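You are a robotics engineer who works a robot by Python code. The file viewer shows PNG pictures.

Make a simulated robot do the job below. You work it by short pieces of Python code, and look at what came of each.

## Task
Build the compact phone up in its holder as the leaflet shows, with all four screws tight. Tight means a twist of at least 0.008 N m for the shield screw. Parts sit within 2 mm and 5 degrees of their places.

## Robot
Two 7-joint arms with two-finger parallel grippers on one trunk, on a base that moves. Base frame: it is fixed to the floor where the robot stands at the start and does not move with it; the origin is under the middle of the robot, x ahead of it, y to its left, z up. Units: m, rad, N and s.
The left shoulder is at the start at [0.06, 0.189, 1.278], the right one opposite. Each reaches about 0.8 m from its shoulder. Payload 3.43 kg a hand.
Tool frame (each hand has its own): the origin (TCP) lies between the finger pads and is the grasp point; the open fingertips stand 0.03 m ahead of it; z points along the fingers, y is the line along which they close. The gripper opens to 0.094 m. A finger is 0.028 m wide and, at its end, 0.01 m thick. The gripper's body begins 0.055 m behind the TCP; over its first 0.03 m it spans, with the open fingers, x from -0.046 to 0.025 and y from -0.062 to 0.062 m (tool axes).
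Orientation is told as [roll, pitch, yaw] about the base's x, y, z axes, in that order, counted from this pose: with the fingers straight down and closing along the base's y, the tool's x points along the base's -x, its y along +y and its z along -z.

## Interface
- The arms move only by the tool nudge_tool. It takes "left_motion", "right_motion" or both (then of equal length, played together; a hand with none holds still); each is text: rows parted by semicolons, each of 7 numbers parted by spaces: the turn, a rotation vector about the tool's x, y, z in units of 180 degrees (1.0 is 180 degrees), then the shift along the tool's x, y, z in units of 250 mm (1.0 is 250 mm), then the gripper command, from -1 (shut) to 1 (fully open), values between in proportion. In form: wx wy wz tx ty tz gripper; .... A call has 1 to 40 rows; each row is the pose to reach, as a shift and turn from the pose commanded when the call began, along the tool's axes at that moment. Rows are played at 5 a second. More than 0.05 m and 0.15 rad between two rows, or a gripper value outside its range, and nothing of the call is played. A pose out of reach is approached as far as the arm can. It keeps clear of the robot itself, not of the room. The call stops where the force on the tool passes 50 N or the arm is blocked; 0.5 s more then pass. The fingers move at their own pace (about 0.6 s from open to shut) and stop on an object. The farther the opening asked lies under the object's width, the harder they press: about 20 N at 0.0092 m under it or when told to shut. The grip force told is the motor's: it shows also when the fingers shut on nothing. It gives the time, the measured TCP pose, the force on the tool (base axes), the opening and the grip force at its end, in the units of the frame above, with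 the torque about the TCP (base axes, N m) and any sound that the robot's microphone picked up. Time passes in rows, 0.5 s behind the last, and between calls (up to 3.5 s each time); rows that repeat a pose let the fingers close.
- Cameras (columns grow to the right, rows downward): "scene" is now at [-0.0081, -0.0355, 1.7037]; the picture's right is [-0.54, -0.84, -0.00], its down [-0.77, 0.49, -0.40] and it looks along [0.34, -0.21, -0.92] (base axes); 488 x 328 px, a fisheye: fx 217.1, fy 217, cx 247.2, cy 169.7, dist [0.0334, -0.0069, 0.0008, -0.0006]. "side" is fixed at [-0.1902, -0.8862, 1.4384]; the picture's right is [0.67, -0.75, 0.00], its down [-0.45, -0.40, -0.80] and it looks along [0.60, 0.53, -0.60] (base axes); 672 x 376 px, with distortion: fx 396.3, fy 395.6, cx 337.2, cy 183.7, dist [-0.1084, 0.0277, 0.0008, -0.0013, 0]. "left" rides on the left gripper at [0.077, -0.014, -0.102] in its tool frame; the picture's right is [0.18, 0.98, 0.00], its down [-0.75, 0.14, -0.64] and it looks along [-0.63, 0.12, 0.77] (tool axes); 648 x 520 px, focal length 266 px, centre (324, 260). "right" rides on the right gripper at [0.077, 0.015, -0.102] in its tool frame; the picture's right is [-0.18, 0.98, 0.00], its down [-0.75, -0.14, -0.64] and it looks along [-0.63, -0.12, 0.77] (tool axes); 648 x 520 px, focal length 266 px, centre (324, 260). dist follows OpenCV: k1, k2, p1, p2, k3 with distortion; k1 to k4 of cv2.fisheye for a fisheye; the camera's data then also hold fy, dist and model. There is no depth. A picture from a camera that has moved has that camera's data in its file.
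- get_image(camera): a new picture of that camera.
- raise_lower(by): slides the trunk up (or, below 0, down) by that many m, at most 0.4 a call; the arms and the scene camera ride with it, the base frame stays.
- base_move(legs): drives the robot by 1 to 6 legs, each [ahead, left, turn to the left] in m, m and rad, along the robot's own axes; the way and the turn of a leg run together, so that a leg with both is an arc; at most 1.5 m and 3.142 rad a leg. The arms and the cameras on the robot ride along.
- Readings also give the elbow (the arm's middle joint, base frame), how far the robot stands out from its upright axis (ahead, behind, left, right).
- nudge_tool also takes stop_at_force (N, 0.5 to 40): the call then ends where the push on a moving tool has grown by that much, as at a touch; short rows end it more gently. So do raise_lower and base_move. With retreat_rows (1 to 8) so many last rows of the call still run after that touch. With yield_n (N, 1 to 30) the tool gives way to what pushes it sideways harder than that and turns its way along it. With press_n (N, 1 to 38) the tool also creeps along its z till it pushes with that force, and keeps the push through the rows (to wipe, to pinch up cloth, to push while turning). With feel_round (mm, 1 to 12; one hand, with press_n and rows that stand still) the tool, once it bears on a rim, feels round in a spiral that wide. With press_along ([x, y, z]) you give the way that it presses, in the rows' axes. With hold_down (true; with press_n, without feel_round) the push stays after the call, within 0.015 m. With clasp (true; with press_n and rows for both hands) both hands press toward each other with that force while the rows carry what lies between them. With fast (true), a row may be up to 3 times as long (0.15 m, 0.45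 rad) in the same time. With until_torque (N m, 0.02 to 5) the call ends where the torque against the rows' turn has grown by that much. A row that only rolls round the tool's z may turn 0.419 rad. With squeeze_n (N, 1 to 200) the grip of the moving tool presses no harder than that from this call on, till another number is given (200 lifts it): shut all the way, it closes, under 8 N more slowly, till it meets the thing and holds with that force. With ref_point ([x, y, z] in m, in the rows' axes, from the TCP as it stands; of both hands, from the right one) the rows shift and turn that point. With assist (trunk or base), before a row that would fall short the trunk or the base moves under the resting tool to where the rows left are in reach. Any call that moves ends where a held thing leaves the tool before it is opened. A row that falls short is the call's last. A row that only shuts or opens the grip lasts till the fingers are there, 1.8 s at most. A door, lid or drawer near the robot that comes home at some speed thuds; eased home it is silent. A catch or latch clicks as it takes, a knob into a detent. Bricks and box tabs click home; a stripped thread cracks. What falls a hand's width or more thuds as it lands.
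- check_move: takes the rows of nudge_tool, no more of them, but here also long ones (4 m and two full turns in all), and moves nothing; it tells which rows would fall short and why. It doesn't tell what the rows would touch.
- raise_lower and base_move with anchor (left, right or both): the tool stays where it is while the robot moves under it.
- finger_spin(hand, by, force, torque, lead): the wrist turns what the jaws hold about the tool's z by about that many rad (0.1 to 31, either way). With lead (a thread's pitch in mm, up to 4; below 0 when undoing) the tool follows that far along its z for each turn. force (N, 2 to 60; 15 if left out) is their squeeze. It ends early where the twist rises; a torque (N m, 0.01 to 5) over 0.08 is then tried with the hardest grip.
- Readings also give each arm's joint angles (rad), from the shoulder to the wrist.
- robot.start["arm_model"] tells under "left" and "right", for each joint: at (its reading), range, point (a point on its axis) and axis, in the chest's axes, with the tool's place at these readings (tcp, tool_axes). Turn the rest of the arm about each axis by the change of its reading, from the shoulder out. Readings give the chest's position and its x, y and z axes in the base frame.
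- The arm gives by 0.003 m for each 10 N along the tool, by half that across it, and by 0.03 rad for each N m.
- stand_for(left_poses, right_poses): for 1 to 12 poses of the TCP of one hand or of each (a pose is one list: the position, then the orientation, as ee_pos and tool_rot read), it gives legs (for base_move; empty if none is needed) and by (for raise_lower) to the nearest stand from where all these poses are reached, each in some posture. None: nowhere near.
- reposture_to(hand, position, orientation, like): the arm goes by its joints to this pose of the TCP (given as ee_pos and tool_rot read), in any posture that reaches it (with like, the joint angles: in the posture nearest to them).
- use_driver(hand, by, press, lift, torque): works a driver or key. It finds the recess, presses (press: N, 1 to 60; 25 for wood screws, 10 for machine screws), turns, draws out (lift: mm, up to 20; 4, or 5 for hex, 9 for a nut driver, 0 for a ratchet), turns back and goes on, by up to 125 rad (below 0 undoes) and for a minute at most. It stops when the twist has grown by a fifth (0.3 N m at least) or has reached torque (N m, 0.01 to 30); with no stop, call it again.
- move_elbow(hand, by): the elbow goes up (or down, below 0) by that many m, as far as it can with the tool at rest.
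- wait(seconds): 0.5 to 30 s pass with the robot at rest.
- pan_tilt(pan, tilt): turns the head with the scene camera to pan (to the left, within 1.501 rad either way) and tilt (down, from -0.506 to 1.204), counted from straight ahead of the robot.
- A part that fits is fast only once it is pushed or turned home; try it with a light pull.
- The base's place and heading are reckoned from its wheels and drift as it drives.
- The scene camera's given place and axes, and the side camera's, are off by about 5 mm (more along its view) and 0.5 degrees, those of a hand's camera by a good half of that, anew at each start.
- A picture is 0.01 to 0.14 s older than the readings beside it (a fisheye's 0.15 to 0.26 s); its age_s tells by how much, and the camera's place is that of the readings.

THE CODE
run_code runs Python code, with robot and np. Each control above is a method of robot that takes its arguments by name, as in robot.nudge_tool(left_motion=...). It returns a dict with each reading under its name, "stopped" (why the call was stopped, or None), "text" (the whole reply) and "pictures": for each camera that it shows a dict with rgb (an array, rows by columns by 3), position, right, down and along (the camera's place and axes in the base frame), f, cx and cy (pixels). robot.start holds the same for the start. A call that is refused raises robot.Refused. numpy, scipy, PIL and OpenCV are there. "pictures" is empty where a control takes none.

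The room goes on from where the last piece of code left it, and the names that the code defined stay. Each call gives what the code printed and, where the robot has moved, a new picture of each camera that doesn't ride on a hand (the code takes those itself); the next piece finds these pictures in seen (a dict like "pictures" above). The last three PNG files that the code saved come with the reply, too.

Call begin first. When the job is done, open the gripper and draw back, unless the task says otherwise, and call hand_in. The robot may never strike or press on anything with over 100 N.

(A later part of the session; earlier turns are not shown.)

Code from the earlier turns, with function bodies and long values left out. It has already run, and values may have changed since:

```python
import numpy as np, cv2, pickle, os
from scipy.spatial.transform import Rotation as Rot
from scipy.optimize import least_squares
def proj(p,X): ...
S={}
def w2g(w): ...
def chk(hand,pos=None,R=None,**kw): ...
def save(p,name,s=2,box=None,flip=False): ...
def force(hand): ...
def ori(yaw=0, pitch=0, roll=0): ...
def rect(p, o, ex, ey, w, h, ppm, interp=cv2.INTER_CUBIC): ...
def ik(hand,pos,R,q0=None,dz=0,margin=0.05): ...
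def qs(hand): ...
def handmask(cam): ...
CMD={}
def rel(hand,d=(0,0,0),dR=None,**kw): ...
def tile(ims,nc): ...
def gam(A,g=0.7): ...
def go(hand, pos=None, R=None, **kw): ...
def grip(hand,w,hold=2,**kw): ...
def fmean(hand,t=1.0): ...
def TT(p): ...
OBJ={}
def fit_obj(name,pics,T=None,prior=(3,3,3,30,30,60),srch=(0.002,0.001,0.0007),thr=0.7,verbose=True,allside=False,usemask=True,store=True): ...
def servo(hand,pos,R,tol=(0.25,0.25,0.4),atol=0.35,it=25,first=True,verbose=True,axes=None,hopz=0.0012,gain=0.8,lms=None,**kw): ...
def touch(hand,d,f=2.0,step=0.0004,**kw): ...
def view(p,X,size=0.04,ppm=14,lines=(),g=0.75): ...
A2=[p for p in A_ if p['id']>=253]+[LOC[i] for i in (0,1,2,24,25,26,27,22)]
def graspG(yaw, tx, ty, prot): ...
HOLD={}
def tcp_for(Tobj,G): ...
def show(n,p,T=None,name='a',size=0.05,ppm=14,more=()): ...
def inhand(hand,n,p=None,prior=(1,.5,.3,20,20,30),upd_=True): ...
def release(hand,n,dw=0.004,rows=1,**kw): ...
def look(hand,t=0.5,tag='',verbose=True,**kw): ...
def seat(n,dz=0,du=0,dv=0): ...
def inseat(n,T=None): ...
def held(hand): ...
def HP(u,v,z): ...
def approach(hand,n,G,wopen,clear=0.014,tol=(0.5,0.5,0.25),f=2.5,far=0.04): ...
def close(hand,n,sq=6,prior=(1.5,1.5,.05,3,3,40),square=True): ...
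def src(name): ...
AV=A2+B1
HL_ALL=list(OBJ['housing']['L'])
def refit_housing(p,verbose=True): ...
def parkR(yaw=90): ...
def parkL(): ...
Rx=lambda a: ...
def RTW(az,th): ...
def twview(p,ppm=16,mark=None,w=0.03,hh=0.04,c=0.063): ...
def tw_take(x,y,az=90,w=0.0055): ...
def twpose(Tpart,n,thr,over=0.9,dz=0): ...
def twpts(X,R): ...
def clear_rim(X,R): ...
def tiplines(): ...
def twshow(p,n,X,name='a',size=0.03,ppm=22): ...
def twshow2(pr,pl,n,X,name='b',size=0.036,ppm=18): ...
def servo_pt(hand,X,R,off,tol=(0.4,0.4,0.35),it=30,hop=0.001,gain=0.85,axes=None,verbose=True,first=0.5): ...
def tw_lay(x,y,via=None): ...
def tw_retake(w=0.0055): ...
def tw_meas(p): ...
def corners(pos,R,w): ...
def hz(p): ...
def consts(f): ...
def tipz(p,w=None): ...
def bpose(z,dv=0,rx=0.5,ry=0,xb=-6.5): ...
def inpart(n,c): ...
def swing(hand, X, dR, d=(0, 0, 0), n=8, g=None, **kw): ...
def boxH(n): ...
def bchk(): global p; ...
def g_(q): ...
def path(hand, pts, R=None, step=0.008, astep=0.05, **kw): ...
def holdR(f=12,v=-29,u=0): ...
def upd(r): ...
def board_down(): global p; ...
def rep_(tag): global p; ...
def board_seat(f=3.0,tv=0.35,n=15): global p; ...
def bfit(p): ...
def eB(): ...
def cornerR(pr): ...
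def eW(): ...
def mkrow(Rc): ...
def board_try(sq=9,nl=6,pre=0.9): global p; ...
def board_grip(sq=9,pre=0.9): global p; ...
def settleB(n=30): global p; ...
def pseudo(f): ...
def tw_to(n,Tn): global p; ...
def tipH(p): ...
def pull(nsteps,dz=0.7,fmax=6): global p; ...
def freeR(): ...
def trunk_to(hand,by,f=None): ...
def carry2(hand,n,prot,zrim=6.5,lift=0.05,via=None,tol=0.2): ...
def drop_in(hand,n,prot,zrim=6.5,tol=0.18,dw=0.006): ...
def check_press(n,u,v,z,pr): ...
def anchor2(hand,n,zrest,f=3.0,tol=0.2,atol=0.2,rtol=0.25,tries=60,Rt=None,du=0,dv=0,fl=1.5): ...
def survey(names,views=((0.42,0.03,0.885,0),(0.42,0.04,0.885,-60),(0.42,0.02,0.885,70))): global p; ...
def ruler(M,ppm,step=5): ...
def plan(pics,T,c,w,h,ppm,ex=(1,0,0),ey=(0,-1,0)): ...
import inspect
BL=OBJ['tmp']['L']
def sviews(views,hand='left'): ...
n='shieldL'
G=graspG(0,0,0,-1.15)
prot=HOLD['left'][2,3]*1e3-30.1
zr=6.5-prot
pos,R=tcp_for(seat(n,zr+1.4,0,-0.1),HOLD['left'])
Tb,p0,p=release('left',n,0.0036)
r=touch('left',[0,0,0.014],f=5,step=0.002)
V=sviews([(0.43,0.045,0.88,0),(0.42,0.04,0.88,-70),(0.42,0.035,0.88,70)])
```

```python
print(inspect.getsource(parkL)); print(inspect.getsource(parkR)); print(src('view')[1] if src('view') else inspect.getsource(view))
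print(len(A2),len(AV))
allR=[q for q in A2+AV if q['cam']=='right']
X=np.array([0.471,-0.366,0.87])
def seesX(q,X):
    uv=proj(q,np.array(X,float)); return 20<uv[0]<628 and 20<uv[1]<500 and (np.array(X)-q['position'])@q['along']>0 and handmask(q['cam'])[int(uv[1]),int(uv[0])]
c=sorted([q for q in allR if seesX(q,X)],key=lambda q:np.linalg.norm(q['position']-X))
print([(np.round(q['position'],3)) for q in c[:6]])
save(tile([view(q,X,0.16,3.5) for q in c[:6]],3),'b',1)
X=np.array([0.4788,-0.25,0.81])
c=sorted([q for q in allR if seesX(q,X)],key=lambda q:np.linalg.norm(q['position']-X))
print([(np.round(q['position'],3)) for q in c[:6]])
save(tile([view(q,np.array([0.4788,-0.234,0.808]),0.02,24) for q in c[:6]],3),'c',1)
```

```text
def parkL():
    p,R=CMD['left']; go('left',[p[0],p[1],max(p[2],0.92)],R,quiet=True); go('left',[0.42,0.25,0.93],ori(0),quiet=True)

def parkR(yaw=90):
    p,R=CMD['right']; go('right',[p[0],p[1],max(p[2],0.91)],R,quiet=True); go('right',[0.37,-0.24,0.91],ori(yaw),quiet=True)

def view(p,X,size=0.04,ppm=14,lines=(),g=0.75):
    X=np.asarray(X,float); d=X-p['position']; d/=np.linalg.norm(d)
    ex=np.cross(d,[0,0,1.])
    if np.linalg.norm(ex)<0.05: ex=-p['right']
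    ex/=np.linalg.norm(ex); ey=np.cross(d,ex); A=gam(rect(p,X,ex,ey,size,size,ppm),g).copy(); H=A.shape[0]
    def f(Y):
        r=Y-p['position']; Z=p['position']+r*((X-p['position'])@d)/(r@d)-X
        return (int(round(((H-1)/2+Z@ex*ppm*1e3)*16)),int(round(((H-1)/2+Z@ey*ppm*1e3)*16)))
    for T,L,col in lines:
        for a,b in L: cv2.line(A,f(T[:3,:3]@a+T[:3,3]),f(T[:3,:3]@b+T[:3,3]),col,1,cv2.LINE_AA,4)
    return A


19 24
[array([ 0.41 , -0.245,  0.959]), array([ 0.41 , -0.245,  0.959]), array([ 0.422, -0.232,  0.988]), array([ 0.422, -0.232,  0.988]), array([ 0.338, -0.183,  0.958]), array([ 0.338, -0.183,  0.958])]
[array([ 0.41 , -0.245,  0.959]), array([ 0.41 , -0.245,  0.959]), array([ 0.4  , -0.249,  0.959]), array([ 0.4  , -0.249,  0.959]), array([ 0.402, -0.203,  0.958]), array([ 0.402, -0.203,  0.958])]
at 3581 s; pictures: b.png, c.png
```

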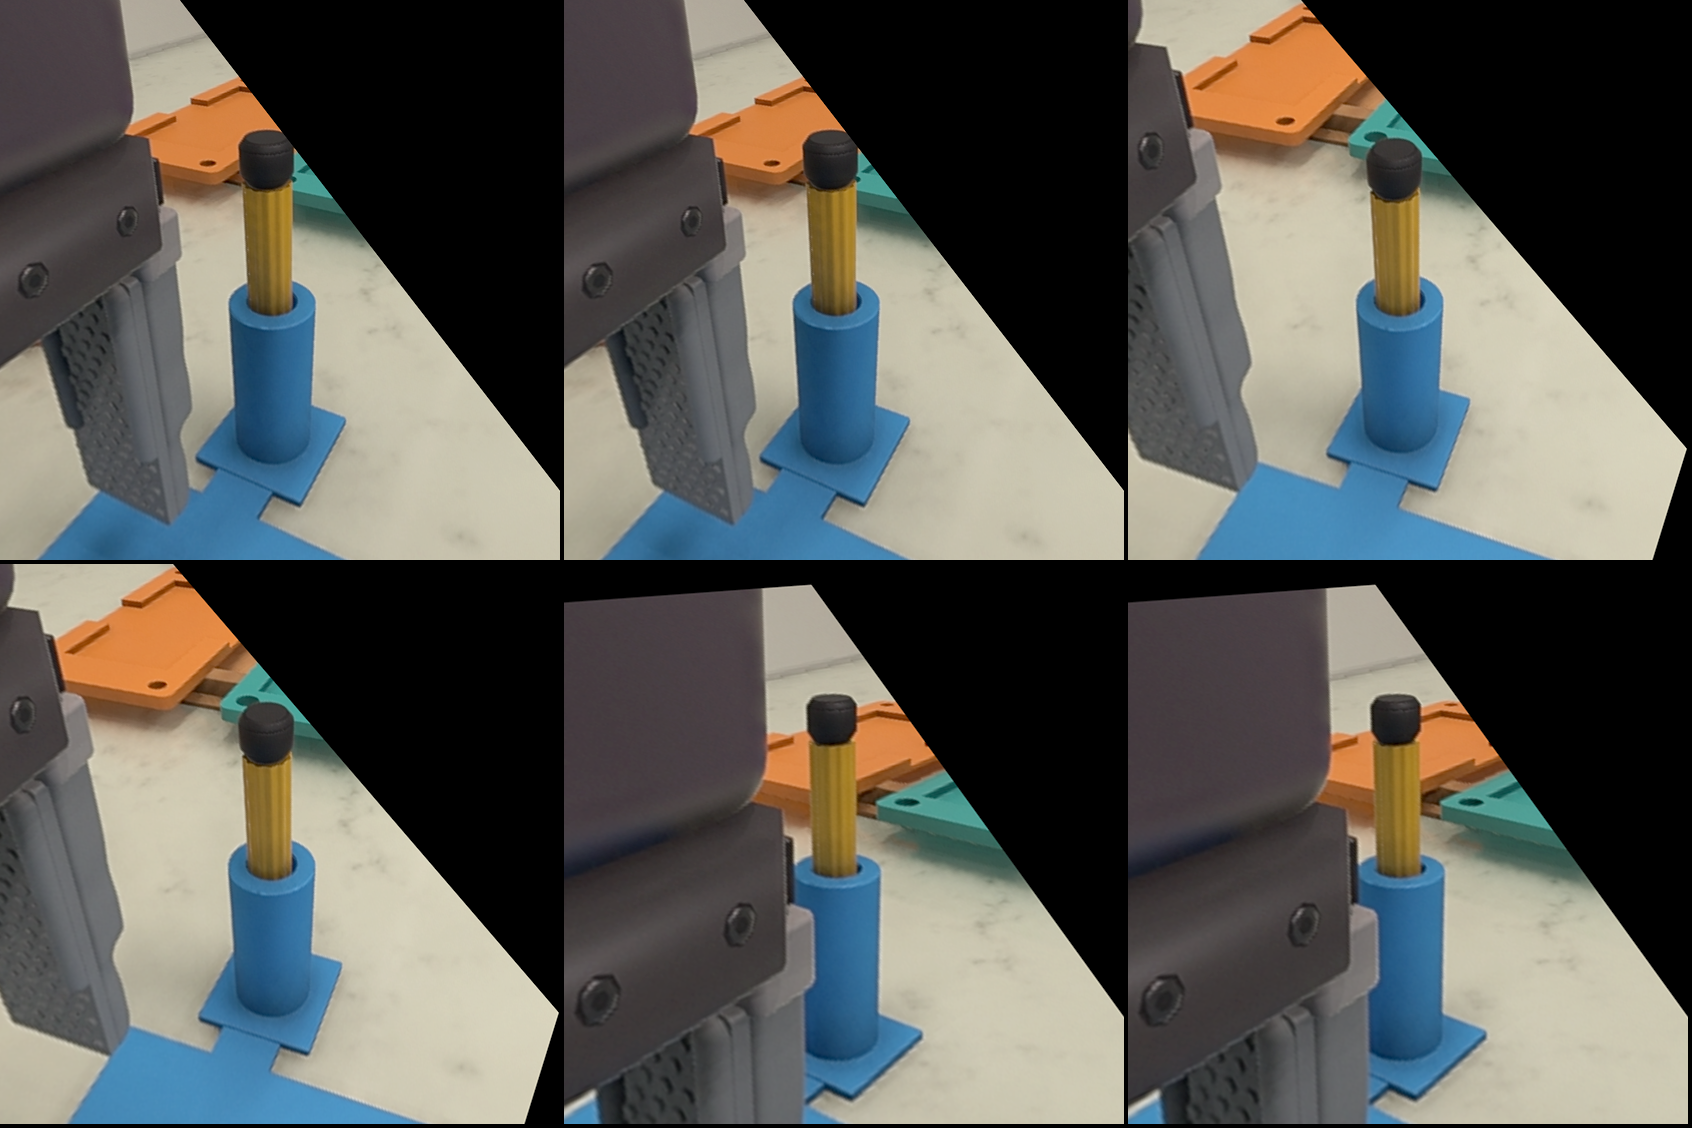

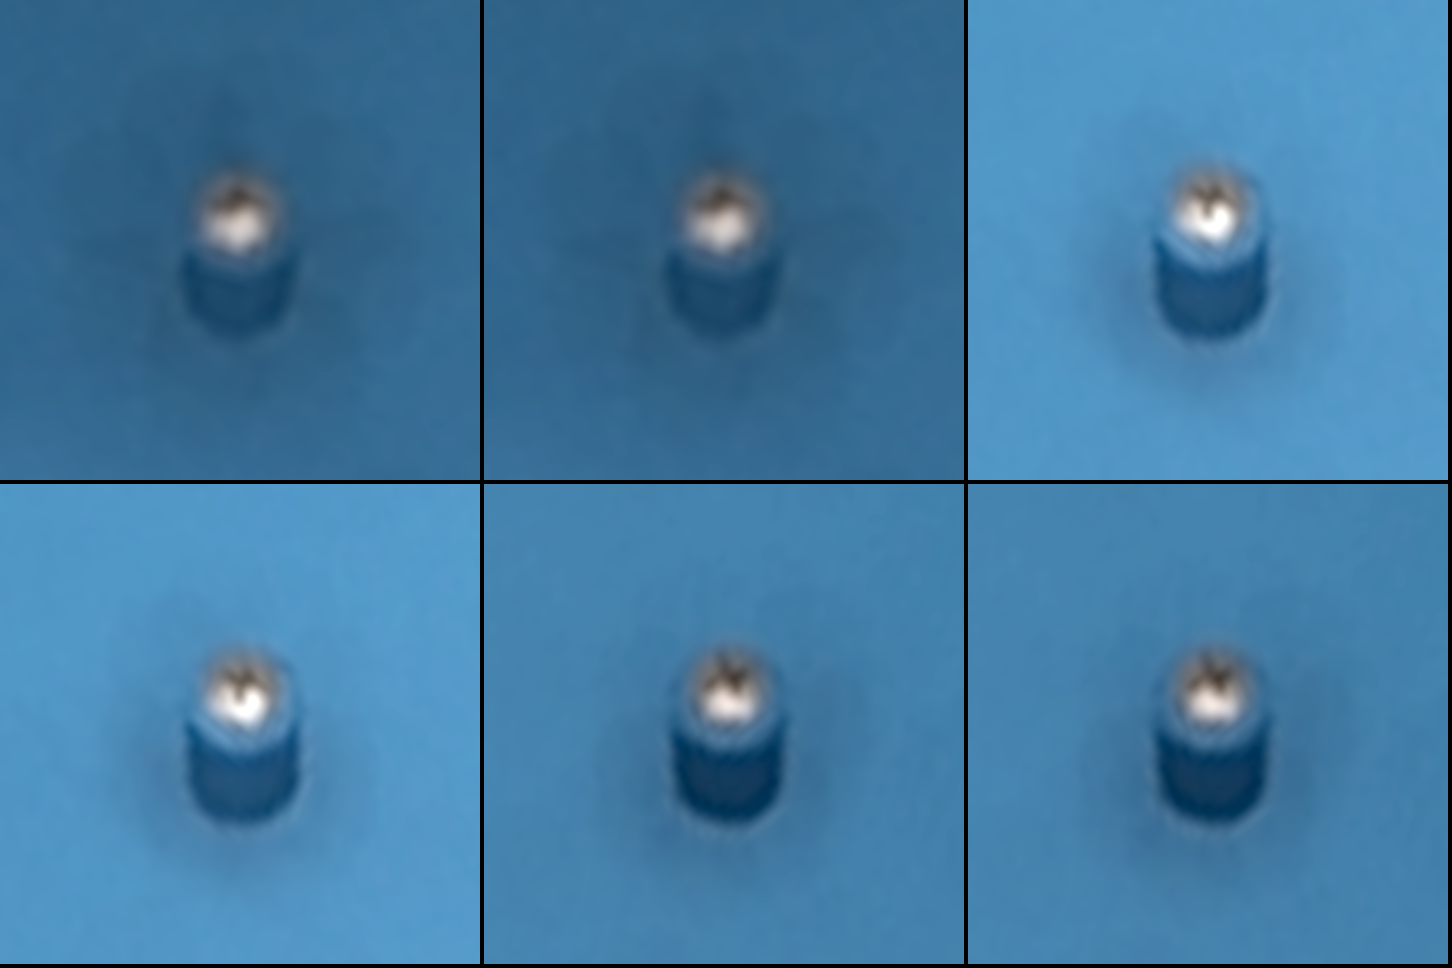

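```python
parkL()
go('right',(0.37,-0.24,0.96),ori(90),quiet=True)
DV=[]
D0=np.array([0.471,-0.366])
for yw,d,z in [(45,0.07,0.93),(0,0.07,0.93),(-45,0.07,0.93),(-90,0.07,0.93),(-90,0.02,0.97),(0,0.02,0.97)]:
    f=np.array([np.cos(np.radians(yw)),np.sin(np.radians(yw))])
    P=D0-f*d
    if z>0.95: go('right',np.r_[CMD['right'][0][:2],z],CMD['right'][1],quiet=True)
    if not DV: go('right',np.r_[P,0.97],ori(yw),grip=1,quiet=True)
    go('right',np.r_[P,z],ori(yw),grip=1,quiet=True); p=look('right',verbose=False); DV.append(p); print(yw,np.round(p['sd']*1e3,2),np.round(p['tcpv'][0],4))
save(tile([view(q,[0.471,-0.366,0.88],0.14,4) for q in DV],3),'c',1)
```

```text
45 [0.07 0.08 0.06] [ 0.4215 -0.4131  0.9296]
0 [0.08 0.09 0.08] [ 0.4006 -0.3674  0.9306]
-45 [0.07 0.07 0.05] [ 0.4211 -0.3158  0.9298]
-90 [0.08 0.07 0.05] [ 0.4712 -0.297   0.9297]
-90 [0.11 0.11 0.06] [ 0.4723 -0.3457  0.9696]
0 [0.12 0.12 0.1 ] [ 0.4497 -0.3671  0.9705]
at 3603 s; pictures: scene, side, c.png
```

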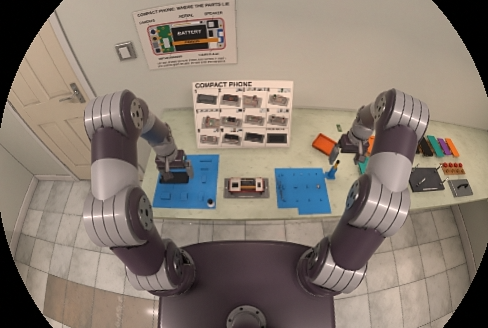

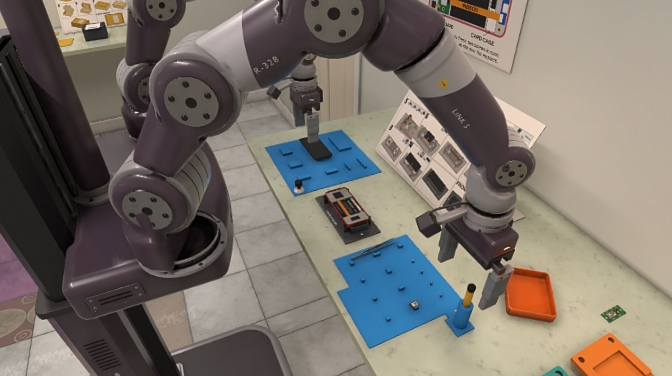

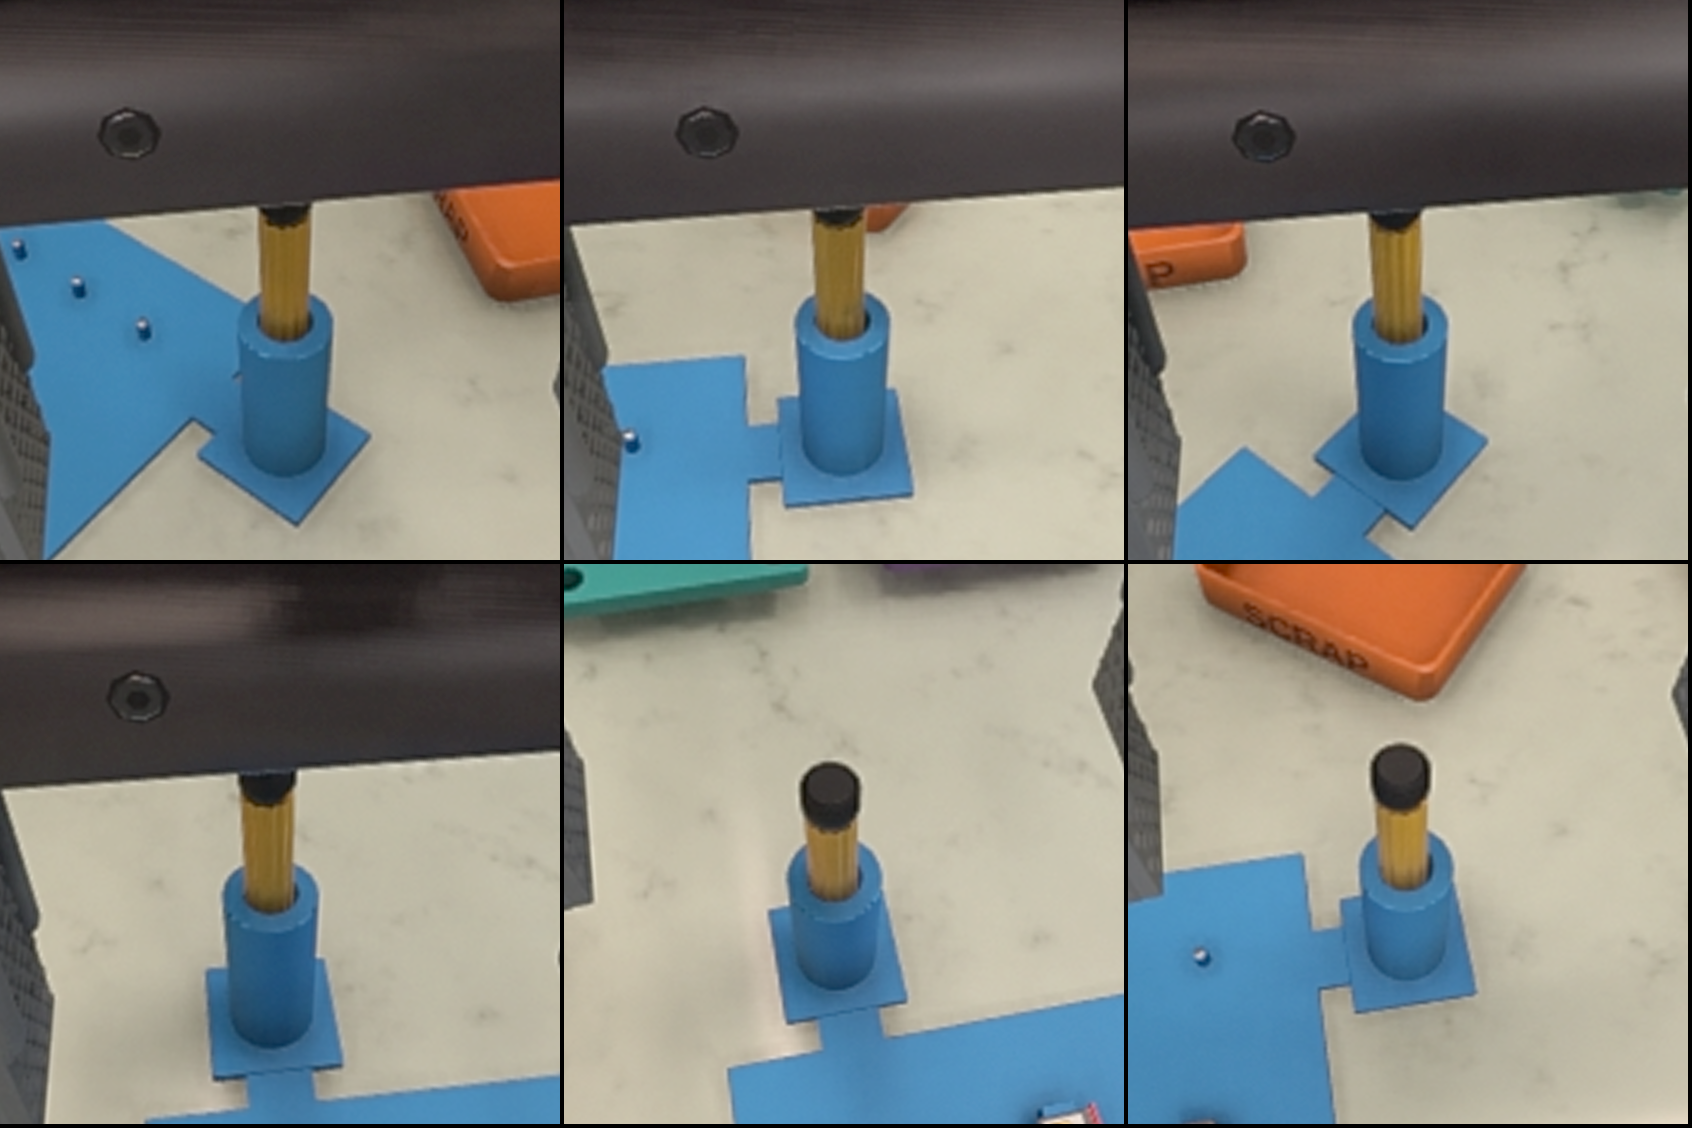

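```python
def vplane(q,X,w,h,ppm):
    X=np.asarray(X,float); d=X-q['position']; d[2]=0; d/=np.linalg.norm(d); ex=np.array([d[1],-d[0],0])
    return rect(q,X,ex,np.array([0,0,-1.]),w,h,ppm),ex
side=[q for q in c[:0]]
X=np.array([0.471,-0.366,0.87])
extra_=sorted([q for q in allR if seesX(q,X)],key=lambda q:np.linalg.norm(q['position']-X))[0:5:2]
ims=[]
for q in DV[1:]+extra_:
    A,ex=vplane(q,[0.471,-0.366,0.87],0.036,0.14,6); ims.append(ruler(gam(A),6,10))
save(np.hstack(ims),'c',1)
def yellow_edges(q,X,z,w=0.03,ppm=10):
    A,ex=vplane(q,[X[0],X[1],z],w,0.003,ppm); a=A.astype(float).mean(0); s=(a[:,0]+a[:,1])/2-a[:,2]; s=s/(a.sum(1)+60)
    k=len(s)//2; th=(np.median(s[k-30:k+30])+np.median(np.r_[s[:40],s[-40:]]))/2
    l=k
    while l>0 and s[l]>th: l-=1
    r=k
    while r<len(s)-1 and s[r]>th: r+=1
    return ((l+r)/2-(len(s)-1)/2)/ppm,(r-l-1)/ppm,ex
for z in(0.875,0.885,0.895):
    M=[];b=[];W=[]
    for q in DV[:4]+extra_:
        o,w,ex=yellow_edges(q,[0.471,-0.366],z); M.append(ex[:2]); b.append(o); W.append(w)
    s=np.linalg.lstsq(np.array(M),np.array(b),rcond=None)[0]; print(z,np.round(s+[471,-366],2),np.round(np.array(M)@s-b,2),np.round(W,1))
```

```text
0.875 [ 473.99 -365.21] [ 0.    0.06 -0.09  0.07 -0.08  0.02  0.06] [11.  10.9 11.1 11.7 12.3 12.2 12.3]
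0.885 [ 473.8  -365.37] [ 0.06  0.28  0.21  0.19  0.32  0.35 -1.19] [11.5 11.6 11.6 12.  12.4 12.2 11.7]
0.895 [ 472.43 -364.78] [-1.24 -0.11  1.02 -2.83  1.37  1.54 -1.73] [11.5 11.9 11.6  3.9 12.6 12.4  6.5]
at 3603 s; pictures: c.png
```

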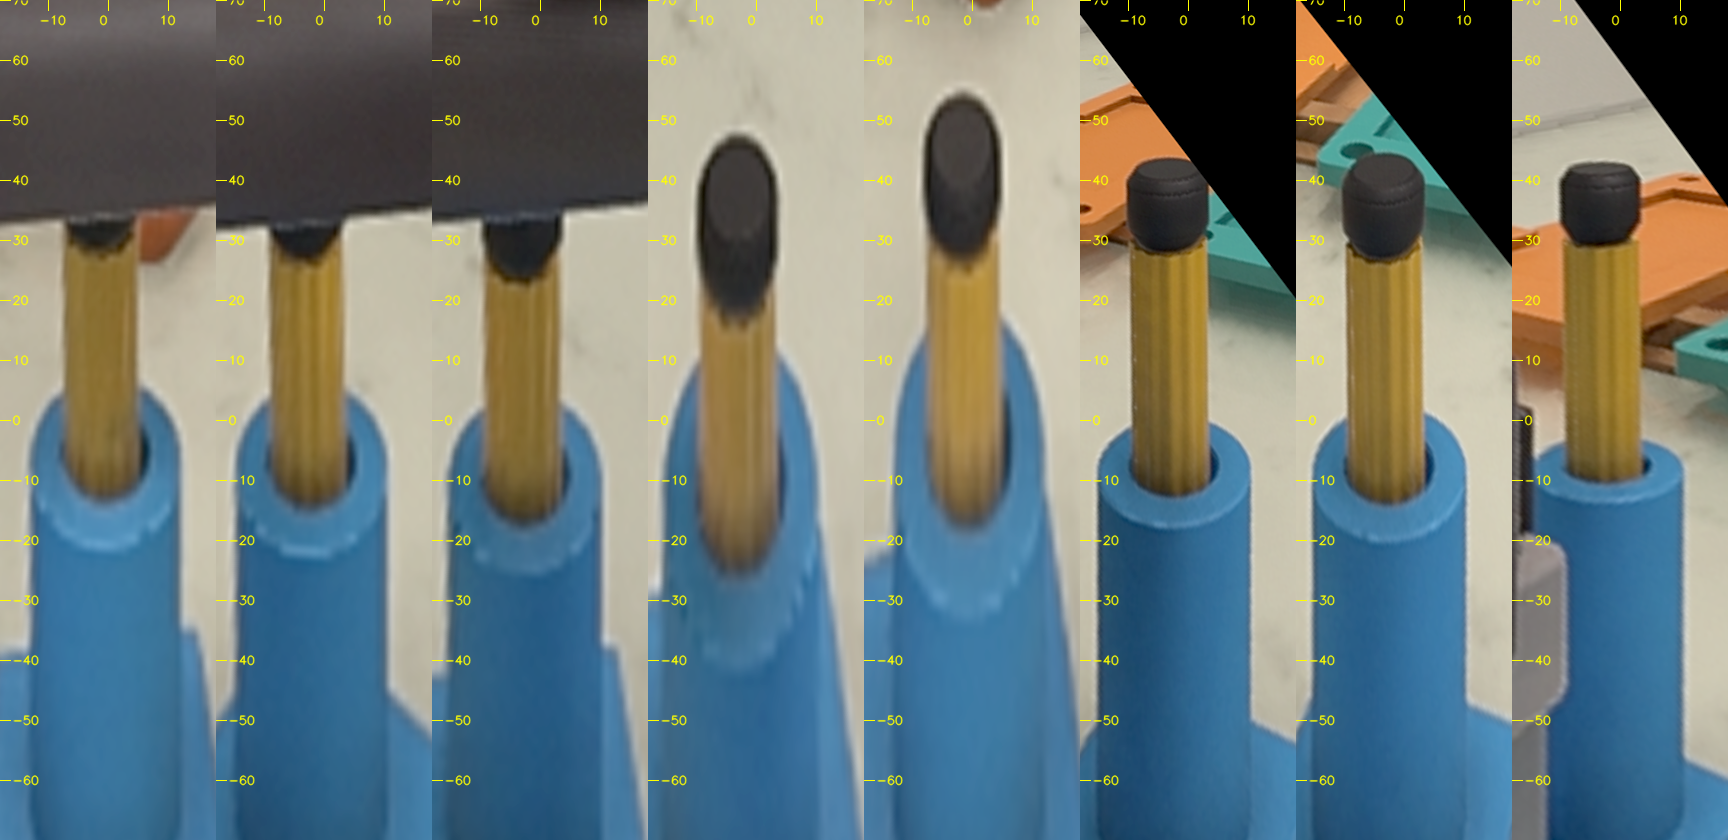

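```python
def sil(q,X,z,r,chf,ppm=10,hh=0.003):
    A,ex=vplane(q,[X[0],X[1],z],2*r+0.006,hh,ppm); a=A.astype(float).mean(0); s=chf(a); g=np.gradient(cv2.GaussianBlur(s[None],(0,0),2)[0]); N=len(s); c=(N-1)/2
    def pk(lo,hi,sg):
        i=lo+np.argmax(sg*g[lo:hi]); i=min(max(i,1),N-2); d=(g[i-1]-g[i+1])/(2*(g[i-1]-2*g[i]+g[i+1])+1e-12); return i+d
    l=pk(5,55,1); rr=pk(N-55,N-5,-1)
    return ((l+rr)/2-c)/ppm,(rr-l)/ppm,ex
def axis_at(V,X,z,r,chf,pr=True):
    M=[];b=[];W=[]
    for q in V:
        o,w,ex=sil(q,X,z,r,chf); M.append(ex[:2]); b.append(o); W.append(w)
    M=np.array(M); b=np.array(b); s=least_squares(lambda s:(M@s-b)*10,[0,0],loss='cauchy').x
    if pr: print(z,np.round(s+np.array(X)*1e3,2),np.round(M@s-b,2),np.round(W,1))
    return s/1e3+X
X0=np.array([0.474,-0.3652])
yel=lambda a:((a[:,0]+a[:,1])/2-a[:,2])/(a.sum(1)+60)
blu=lambda a:(a[:,2]-a[:,0])
for z in(0.874,0.88,0.886,0.892): axis_at(DV[:4]+extra_,X0,z,0.0061,yel)
axis_at(DV[4:]+extra_,X0,0.906,0.0066,lambda a:-a.sum(1))
for z in(0.83,0.845,0.858): axis_at(DV+extra_[:2],np.array([0.4737,-0.3658]),z,0.0125,blu)
```

```text
0.874 [ 474.03 -365.22] [-0.06  0.18 -0.   -0.04 -0.02  0.06 -0.02] [11.6 11.7 11.6 11.4 12.4 12.3 12.3]
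0.88 [ 474.09 -365.24] [ 0.14 -0.02 -0.05  0.03  0.01  0.05 -0.7 ] [12.1 11.5 11.9 11.9 12.5 12.3 13.1]
0.886 [ 474.1  -365.15] [-0.03  0.03 -0.21 -0.23  0.02  0.09 -0.53] [11.9 11.9 12.  11.7 12.5 12.3 13.3]
0.892 [ 474.13 -364.96] [-0.04  0.02  0.04 -0.04 -0.32  0.05 -0.04] [12.2 12.2 11.7 11.9 13.2 12.4 12.5]
0.906 [ 474.29 -364.9 ] [ 0.05  0.03 -0.05 -0.02  0.01] [13.5 13.6 13.8 13.7 13.6]
0.83 [ 473.82 -366.48] [-0.01 -1.13  0.1  -1.46 -2.5  -2.03  0.   -0.04] [23.  28.3 24.7 28.  25.4 24.6 25.5 25.6]
0.845 [ 473.52 -365.94] [-0.93  0.02  0.27  0.02 -0.68 -0.51 -0.02 -0.02] [23.6 24.6 25.3 25.1 26.9 27.2 25.5 25.5]
0.858 [ 473.58 -366.06] [-0.93  0.43  0.22 -0.17  0.06 -0.02 -0.03 -0.01] [22.9 25.3 25.2 25.1 25.7 25.3 25.5 25.6]
at 3603 s; pictures: none, as the robot has not moved
```

```python
ax=np.array([0.008,0.010,1]); ax/=np.linalg.norm(ax)
Qd=Rot.from_rotvec(np.cross([0,0,1],ax)).as_matrix(); RD=Qd@ori(0)
PD=np.array([0.47403,-0.36522,0.874])+ax*(0.8975-0.874)
go('right',PD+[0,0,0.07],RD,grip=w2g(0.034),quiet=True)
p=servo('right',PD+ax*0.055,RD,tol=(1,1,1),atol=0.4)
r=go('right',PD+[0,0,0.002],RD,step=0.004,stop_at_force=3,quiet=True)
p=servo('right',PD,RD,tol=(0.15,0.4,0.8),atol=0.15,it=60,hopz=0.001)
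save(p,'c',1.5,flip=True)
```

```text
servo right it 2 ok err mm [ 0.12 -0.24 -0.05] deg [0.27 0.05 0.08] sd [0.09 0.09 0.05] id 2349 F [ 0.1 -0.2 -0.3]
  servo right it 45 ok err mm [0.14 0.24 0.73] deg [-0.06 -0.04  0.13] sd [0.05 0.05 0.04] id 2395 F [-0.1 -0.1 -0.5]
at 3644 s; pictures: scene, side, c.png
```

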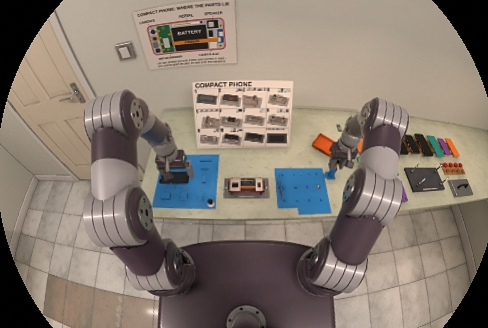

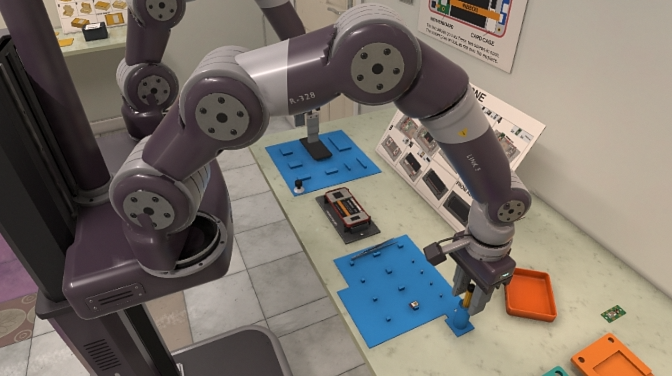

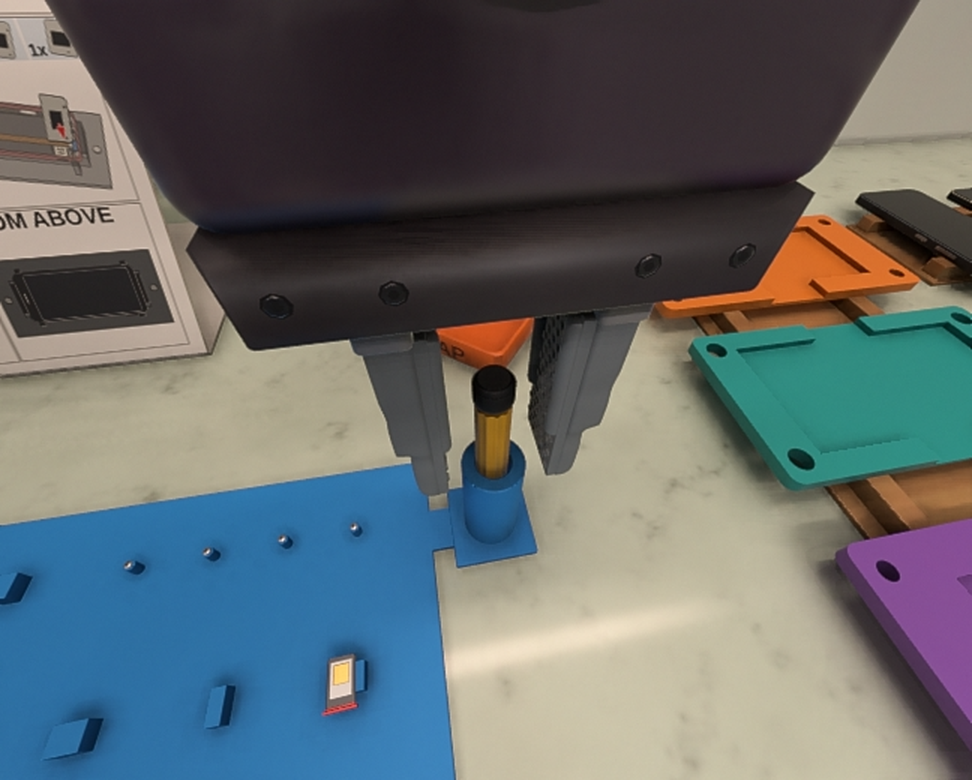

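```python
pre=p
grip('right',0,hold=6,squeeze_n=6); p=look('right',verbose=False); print(np.round((p['tcpv'][0]-PD)*1e3,2),np.round(fmean('right',0.6),1))
grip('right',0,hold=4,squeeze_n=200); p=look('right',verbose=False); print(np.round((p['tcpv'][0]-PD)*1e3,2),np.round(fmean('right',0.6),1))
pgrip=p
r=touch('right',ax*0.012,f=4,step=0.001); print(r['stopped'],np.round(fmean('right',0.6),1))
p=look('right',verbose=False)
save(p,'c',1.5,flip=True)
```

```text
right p [ 0.4755 -0.3656  0.8974] ypr [ 0.11 -0.57 -0.4 ] F [1.  0.7 0.8] w 0.0131 gf 5.2 stop 
[ 0.05 -0.45  0.12] [0.  0.  0.3]
right p [ 0.4754 -0.3652  0.8974] ypr [ 0.11 -0.57 -0.74] F [-0.4  0.8  0.7] w 0.013 gf 20.4 stop 
[-0.01  0.01  0.09] [-0.1  0.1 -0.2]
None [ 0.  -1.2 -0.7]
at 3654 s; pictures: scene, side, c.png
```

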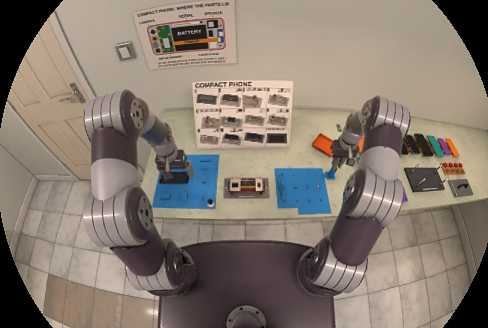

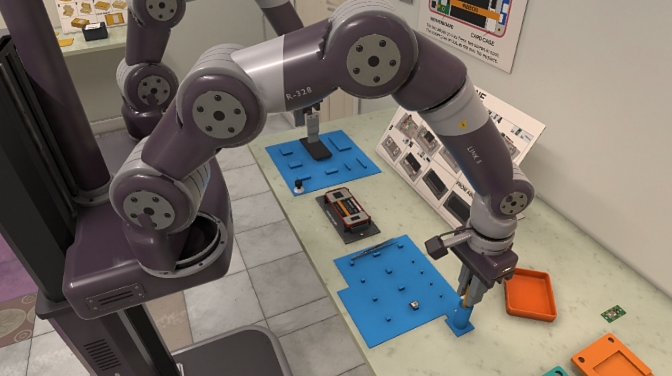

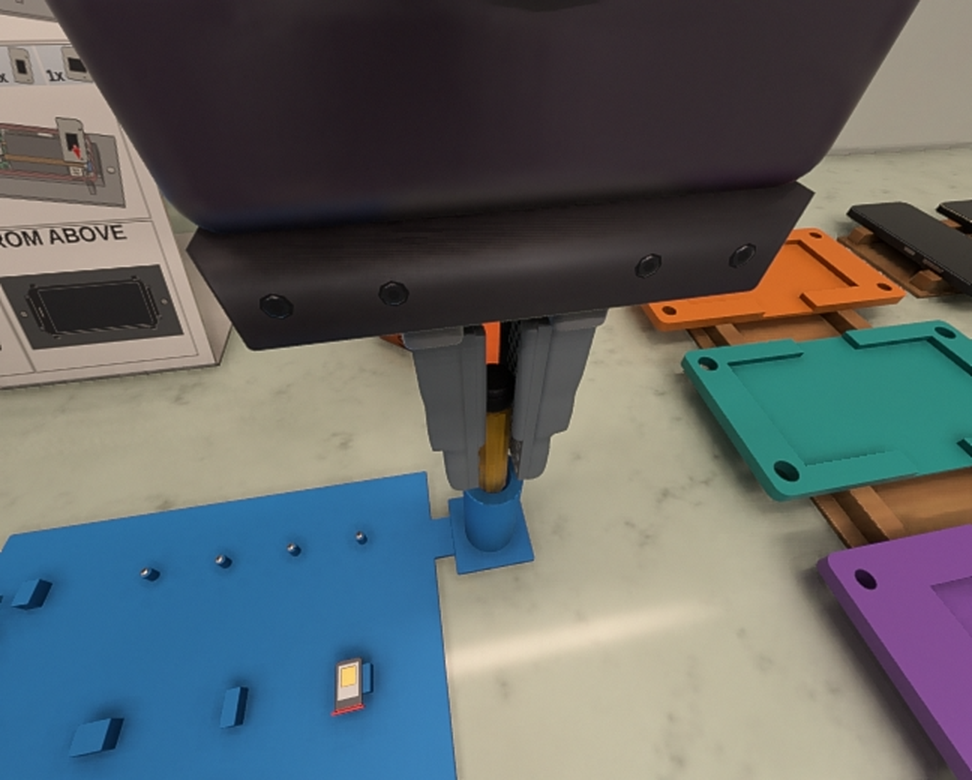

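```python
for k in range(5):
    F=fmean('right',0.6); p=look('right',0,verbose=False)
    d=np.r_[np.clip(F[:2]*0.4,-0.7,0.7)*1e-3*(np.abs(F[:2])>0.6),0.015]
    r=touch('right',d,f=4,step=0.002); print(k,np.round(F,1),np.round(p['tcpv'][0]*1e3,1),r['stopped'])
    if r['stopped']: break
p=look('right',verbose=False); print(np.round(p['tcpv'][0]*1e3,1),np.round(p['sd']*1e3,2))
save(p,'b',1.5,flip=True)
save(view(p,TT(p)[:3,3]+TT(p)[:3,2]*0.07,0.08,10),'c',1)
```

```text
0 [-0.2 -1.6 -0.1] [ 474.8 -364.5  910.4] None
1 [ 0.1 -0.  -0.6] [ 474.9 -365.7  924.9] None
2 [ 0.3  0.1 -0.4] [ 474.5 -364.5  939.1] None
3 [ 0.3  0.1 -0.1] [ 476.  -364.6  954.9] None
4 [-0.1 -0.1 -0.1] [ 474.  -365.1  970.1] None
[ 474.3 -366.4  983.7] [0.13 0.12 0.08]
at 3668 s; pictures: scene, side, b.png, c.png
```

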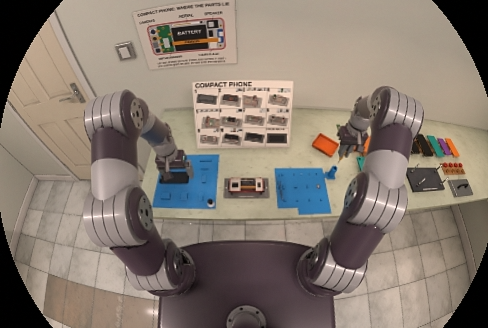

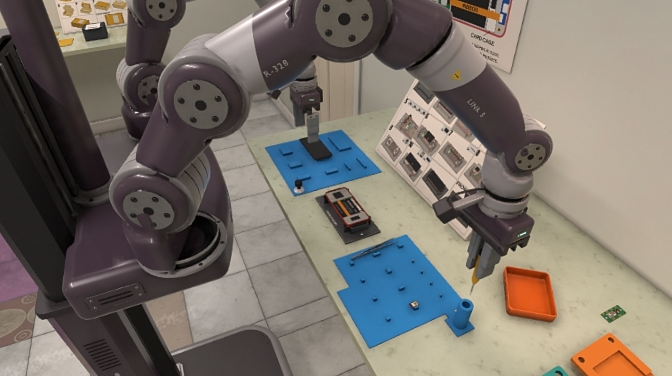

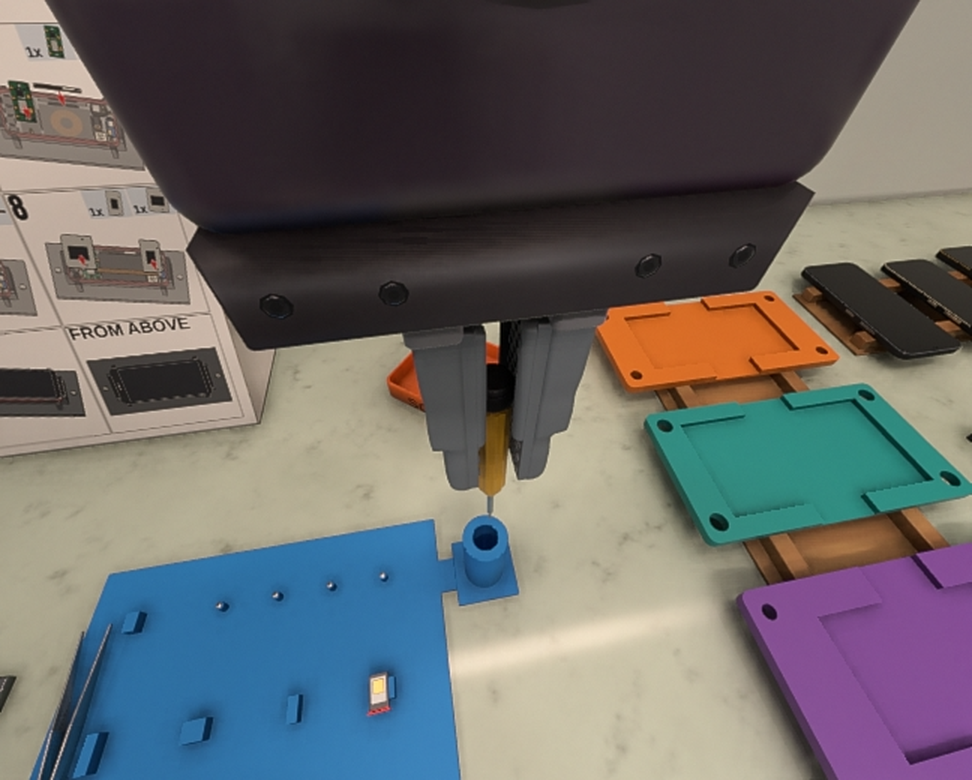

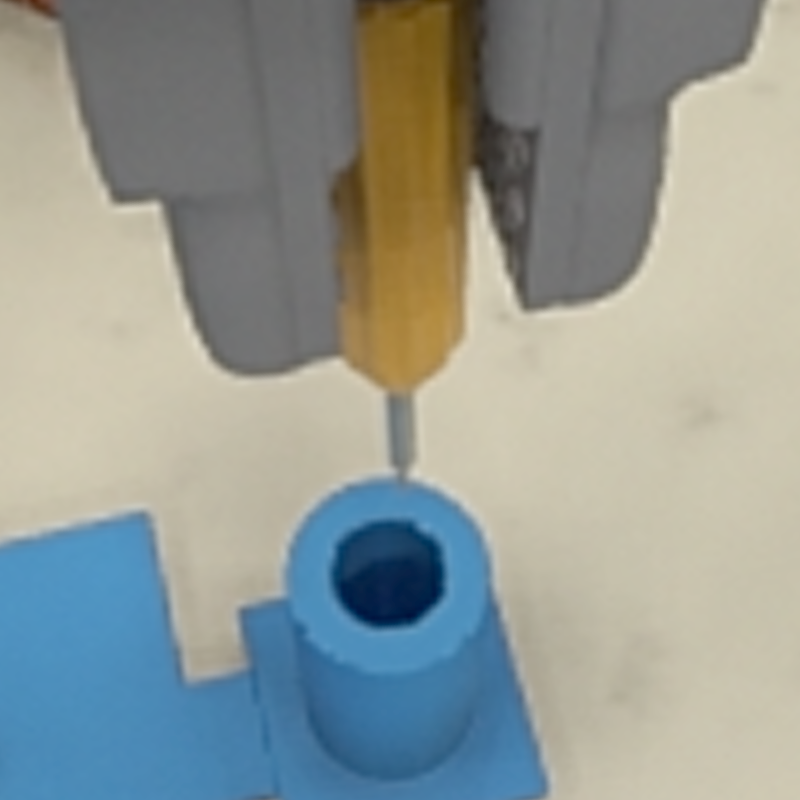

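```python
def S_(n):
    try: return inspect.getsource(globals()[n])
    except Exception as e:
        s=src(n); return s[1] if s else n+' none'
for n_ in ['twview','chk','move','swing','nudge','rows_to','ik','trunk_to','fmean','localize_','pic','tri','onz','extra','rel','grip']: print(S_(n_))
```

```text
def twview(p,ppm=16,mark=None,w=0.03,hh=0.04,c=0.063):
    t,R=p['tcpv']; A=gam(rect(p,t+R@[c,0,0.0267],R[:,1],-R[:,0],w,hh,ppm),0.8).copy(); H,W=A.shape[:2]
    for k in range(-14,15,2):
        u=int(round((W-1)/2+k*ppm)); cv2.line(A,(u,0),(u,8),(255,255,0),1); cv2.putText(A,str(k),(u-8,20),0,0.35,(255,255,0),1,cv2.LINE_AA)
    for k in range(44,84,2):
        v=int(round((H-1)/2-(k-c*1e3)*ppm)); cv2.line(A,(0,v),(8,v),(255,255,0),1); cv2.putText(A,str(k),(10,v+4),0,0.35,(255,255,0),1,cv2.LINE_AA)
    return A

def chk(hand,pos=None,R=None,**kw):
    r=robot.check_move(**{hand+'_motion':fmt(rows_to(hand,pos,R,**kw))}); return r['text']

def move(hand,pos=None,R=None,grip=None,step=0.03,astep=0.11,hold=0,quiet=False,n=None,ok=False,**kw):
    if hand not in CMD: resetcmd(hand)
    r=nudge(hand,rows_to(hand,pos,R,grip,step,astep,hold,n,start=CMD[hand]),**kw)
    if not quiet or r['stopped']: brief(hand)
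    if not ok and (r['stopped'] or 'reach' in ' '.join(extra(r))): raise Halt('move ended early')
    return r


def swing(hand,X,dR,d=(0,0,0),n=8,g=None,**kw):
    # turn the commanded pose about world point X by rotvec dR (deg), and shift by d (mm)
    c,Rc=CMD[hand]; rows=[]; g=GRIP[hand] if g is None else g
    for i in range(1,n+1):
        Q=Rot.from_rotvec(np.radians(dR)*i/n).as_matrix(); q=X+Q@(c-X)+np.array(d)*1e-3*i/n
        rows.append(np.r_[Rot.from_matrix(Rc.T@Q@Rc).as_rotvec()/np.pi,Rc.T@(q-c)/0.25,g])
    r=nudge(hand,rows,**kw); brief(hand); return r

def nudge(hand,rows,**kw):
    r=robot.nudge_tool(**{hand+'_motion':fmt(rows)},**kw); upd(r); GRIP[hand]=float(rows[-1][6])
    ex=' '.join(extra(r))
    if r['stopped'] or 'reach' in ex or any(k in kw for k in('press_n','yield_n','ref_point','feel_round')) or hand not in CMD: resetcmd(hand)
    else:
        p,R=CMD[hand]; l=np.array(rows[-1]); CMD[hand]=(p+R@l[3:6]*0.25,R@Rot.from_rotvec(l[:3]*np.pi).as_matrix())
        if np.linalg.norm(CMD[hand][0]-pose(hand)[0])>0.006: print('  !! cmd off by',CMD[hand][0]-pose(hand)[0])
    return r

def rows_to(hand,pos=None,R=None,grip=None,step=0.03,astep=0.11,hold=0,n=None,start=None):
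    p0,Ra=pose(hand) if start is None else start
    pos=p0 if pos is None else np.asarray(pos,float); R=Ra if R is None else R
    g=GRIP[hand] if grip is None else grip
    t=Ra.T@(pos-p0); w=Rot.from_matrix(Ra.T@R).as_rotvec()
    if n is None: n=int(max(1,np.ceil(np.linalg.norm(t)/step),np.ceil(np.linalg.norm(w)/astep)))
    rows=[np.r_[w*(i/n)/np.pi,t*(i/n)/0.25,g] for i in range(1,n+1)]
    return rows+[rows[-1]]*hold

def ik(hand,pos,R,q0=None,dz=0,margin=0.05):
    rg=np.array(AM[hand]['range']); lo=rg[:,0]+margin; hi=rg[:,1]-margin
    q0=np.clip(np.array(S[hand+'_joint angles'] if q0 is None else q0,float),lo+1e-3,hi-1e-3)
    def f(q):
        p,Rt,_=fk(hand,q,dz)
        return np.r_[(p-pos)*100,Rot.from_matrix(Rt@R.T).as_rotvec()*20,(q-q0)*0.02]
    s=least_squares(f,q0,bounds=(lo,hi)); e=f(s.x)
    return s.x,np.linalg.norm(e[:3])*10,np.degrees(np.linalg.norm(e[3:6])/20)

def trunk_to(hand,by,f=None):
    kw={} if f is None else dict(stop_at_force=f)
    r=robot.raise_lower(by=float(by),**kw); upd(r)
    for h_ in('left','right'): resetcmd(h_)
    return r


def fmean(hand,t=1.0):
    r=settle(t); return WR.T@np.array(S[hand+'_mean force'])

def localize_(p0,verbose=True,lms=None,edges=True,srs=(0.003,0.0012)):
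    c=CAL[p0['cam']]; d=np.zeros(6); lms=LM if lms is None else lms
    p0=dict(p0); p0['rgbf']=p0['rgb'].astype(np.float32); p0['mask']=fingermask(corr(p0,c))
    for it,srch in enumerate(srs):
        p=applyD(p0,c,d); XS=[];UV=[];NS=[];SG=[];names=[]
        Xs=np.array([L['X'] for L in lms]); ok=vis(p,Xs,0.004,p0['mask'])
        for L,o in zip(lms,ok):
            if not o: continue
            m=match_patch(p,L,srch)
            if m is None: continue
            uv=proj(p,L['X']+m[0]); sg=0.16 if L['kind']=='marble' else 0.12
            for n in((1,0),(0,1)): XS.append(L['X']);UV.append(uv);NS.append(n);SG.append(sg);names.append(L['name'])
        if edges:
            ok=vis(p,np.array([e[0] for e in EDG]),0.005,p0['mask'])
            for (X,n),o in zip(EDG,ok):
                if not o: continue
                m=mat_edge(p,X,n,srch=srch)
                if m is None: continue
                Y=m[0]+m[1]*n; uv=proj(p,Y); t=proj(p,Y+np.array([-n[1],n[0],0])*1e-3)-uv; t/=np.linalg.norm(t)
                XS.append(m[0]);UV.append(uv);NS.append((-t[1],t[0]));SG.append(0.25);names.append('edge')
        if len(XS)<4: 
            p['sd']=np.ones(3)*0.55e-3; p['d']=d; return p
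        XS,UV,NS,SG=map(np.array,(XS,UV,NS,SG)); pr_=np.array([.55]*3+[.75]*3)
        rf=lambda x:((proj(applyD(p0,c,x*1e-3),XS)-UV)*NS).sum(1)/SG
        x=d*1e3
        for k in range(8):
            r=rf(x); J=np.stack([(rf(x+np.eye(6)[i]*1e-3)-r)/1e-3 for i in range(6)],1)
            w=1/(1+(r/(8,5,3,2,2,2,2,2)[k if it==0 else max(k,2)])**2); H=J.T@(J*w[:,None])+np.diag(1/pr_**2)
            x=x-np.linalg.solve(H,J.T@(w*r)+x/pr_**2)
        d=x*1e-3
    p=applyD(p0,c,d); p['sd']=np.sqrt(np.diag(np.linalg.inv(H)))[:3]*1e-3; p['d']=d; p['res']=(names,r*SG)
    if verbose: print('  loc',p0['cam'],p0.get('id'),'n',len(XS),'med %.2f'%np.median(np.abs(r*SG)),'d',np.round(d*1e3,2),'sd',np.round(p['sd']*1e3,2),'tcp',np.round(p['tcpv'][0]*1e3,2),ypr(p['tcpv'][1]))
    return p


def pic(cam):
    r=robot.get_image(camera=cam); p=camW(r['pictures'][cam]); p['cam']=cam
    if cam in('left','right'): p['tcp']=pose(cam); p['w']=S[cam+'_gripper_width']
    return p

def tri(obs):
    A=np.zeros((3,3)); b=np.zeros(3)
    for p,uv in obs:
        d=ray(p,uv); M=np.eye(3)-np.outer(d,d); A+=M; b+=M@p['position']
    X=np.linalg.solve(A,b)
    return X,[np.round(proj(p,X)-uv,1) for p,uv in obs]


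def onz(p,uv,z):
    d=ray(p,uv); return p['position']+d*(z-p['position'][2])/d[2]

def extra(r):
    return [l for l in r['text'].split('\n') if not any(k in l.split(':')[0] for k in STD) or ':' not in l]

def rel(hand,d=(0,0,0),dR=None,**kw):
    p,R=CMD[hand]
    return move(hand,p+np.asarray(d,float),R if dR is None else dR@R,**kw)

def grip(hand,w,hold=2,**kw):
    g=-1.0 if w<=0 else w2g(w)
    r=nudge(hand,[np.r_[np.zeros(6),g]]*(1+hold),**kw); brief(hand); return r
at 3668 s; pictures: none, as the robot has not moved
```

```python
go('right',(0.474,-0.366,1.0),ori(0),quiet=True)
go('right',(0.40,-0.30,1.0),ori(0),quiet=True)
CAMOFF=np.array([0.077,-0.014,-0.102])
RC=Rx(-75)@ori(0); CC=np.array([0.40,-0.10,0.93]); PC=CC-RC@CAMOFF
print(np.round(RC,2),PC)
print(chk('left',PC+[0,0.15,0.05],RC))
print(chk('left',PC,RC))
print(ik('left',PC,RC), qs('left'))
```

```text
[[-1.    0.    0.  ]
 [ 0.    0.26 -0.97]
 [ 0.   -0.97 -0.26]] [ 0.477  -0.1949  0.8901]
left hand would fall short: row 9, 10, 11, 12 (row 9: joint 6 at its end (1 is at the shoulder); short by 0.02 m and 0.087 rad; another posture of the arm reaches the last pose; with assist the robot looks for a place from which the rows are in reach)
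left hand would fall short: row 13, 14, 15, 16 (row 13: joint 6 at its end (1 is at the shoulder); short by 0.009 m and 0.035 rad; another posture of the arm reaches the last pose; with assist the robot looks for a place from which the rows are in reach)
(array([-0.4725,  0.8234,  1.4057,  0.0849,  1.6928,  0.9099, -0.7125]), np.float64(7.541526468811775), np.float64(7.7933083884788426)) [ 0.173  0.333  0.606  1.693  0.01   0.51  -0.175]
at 3670 s; pictures: scene, side
```

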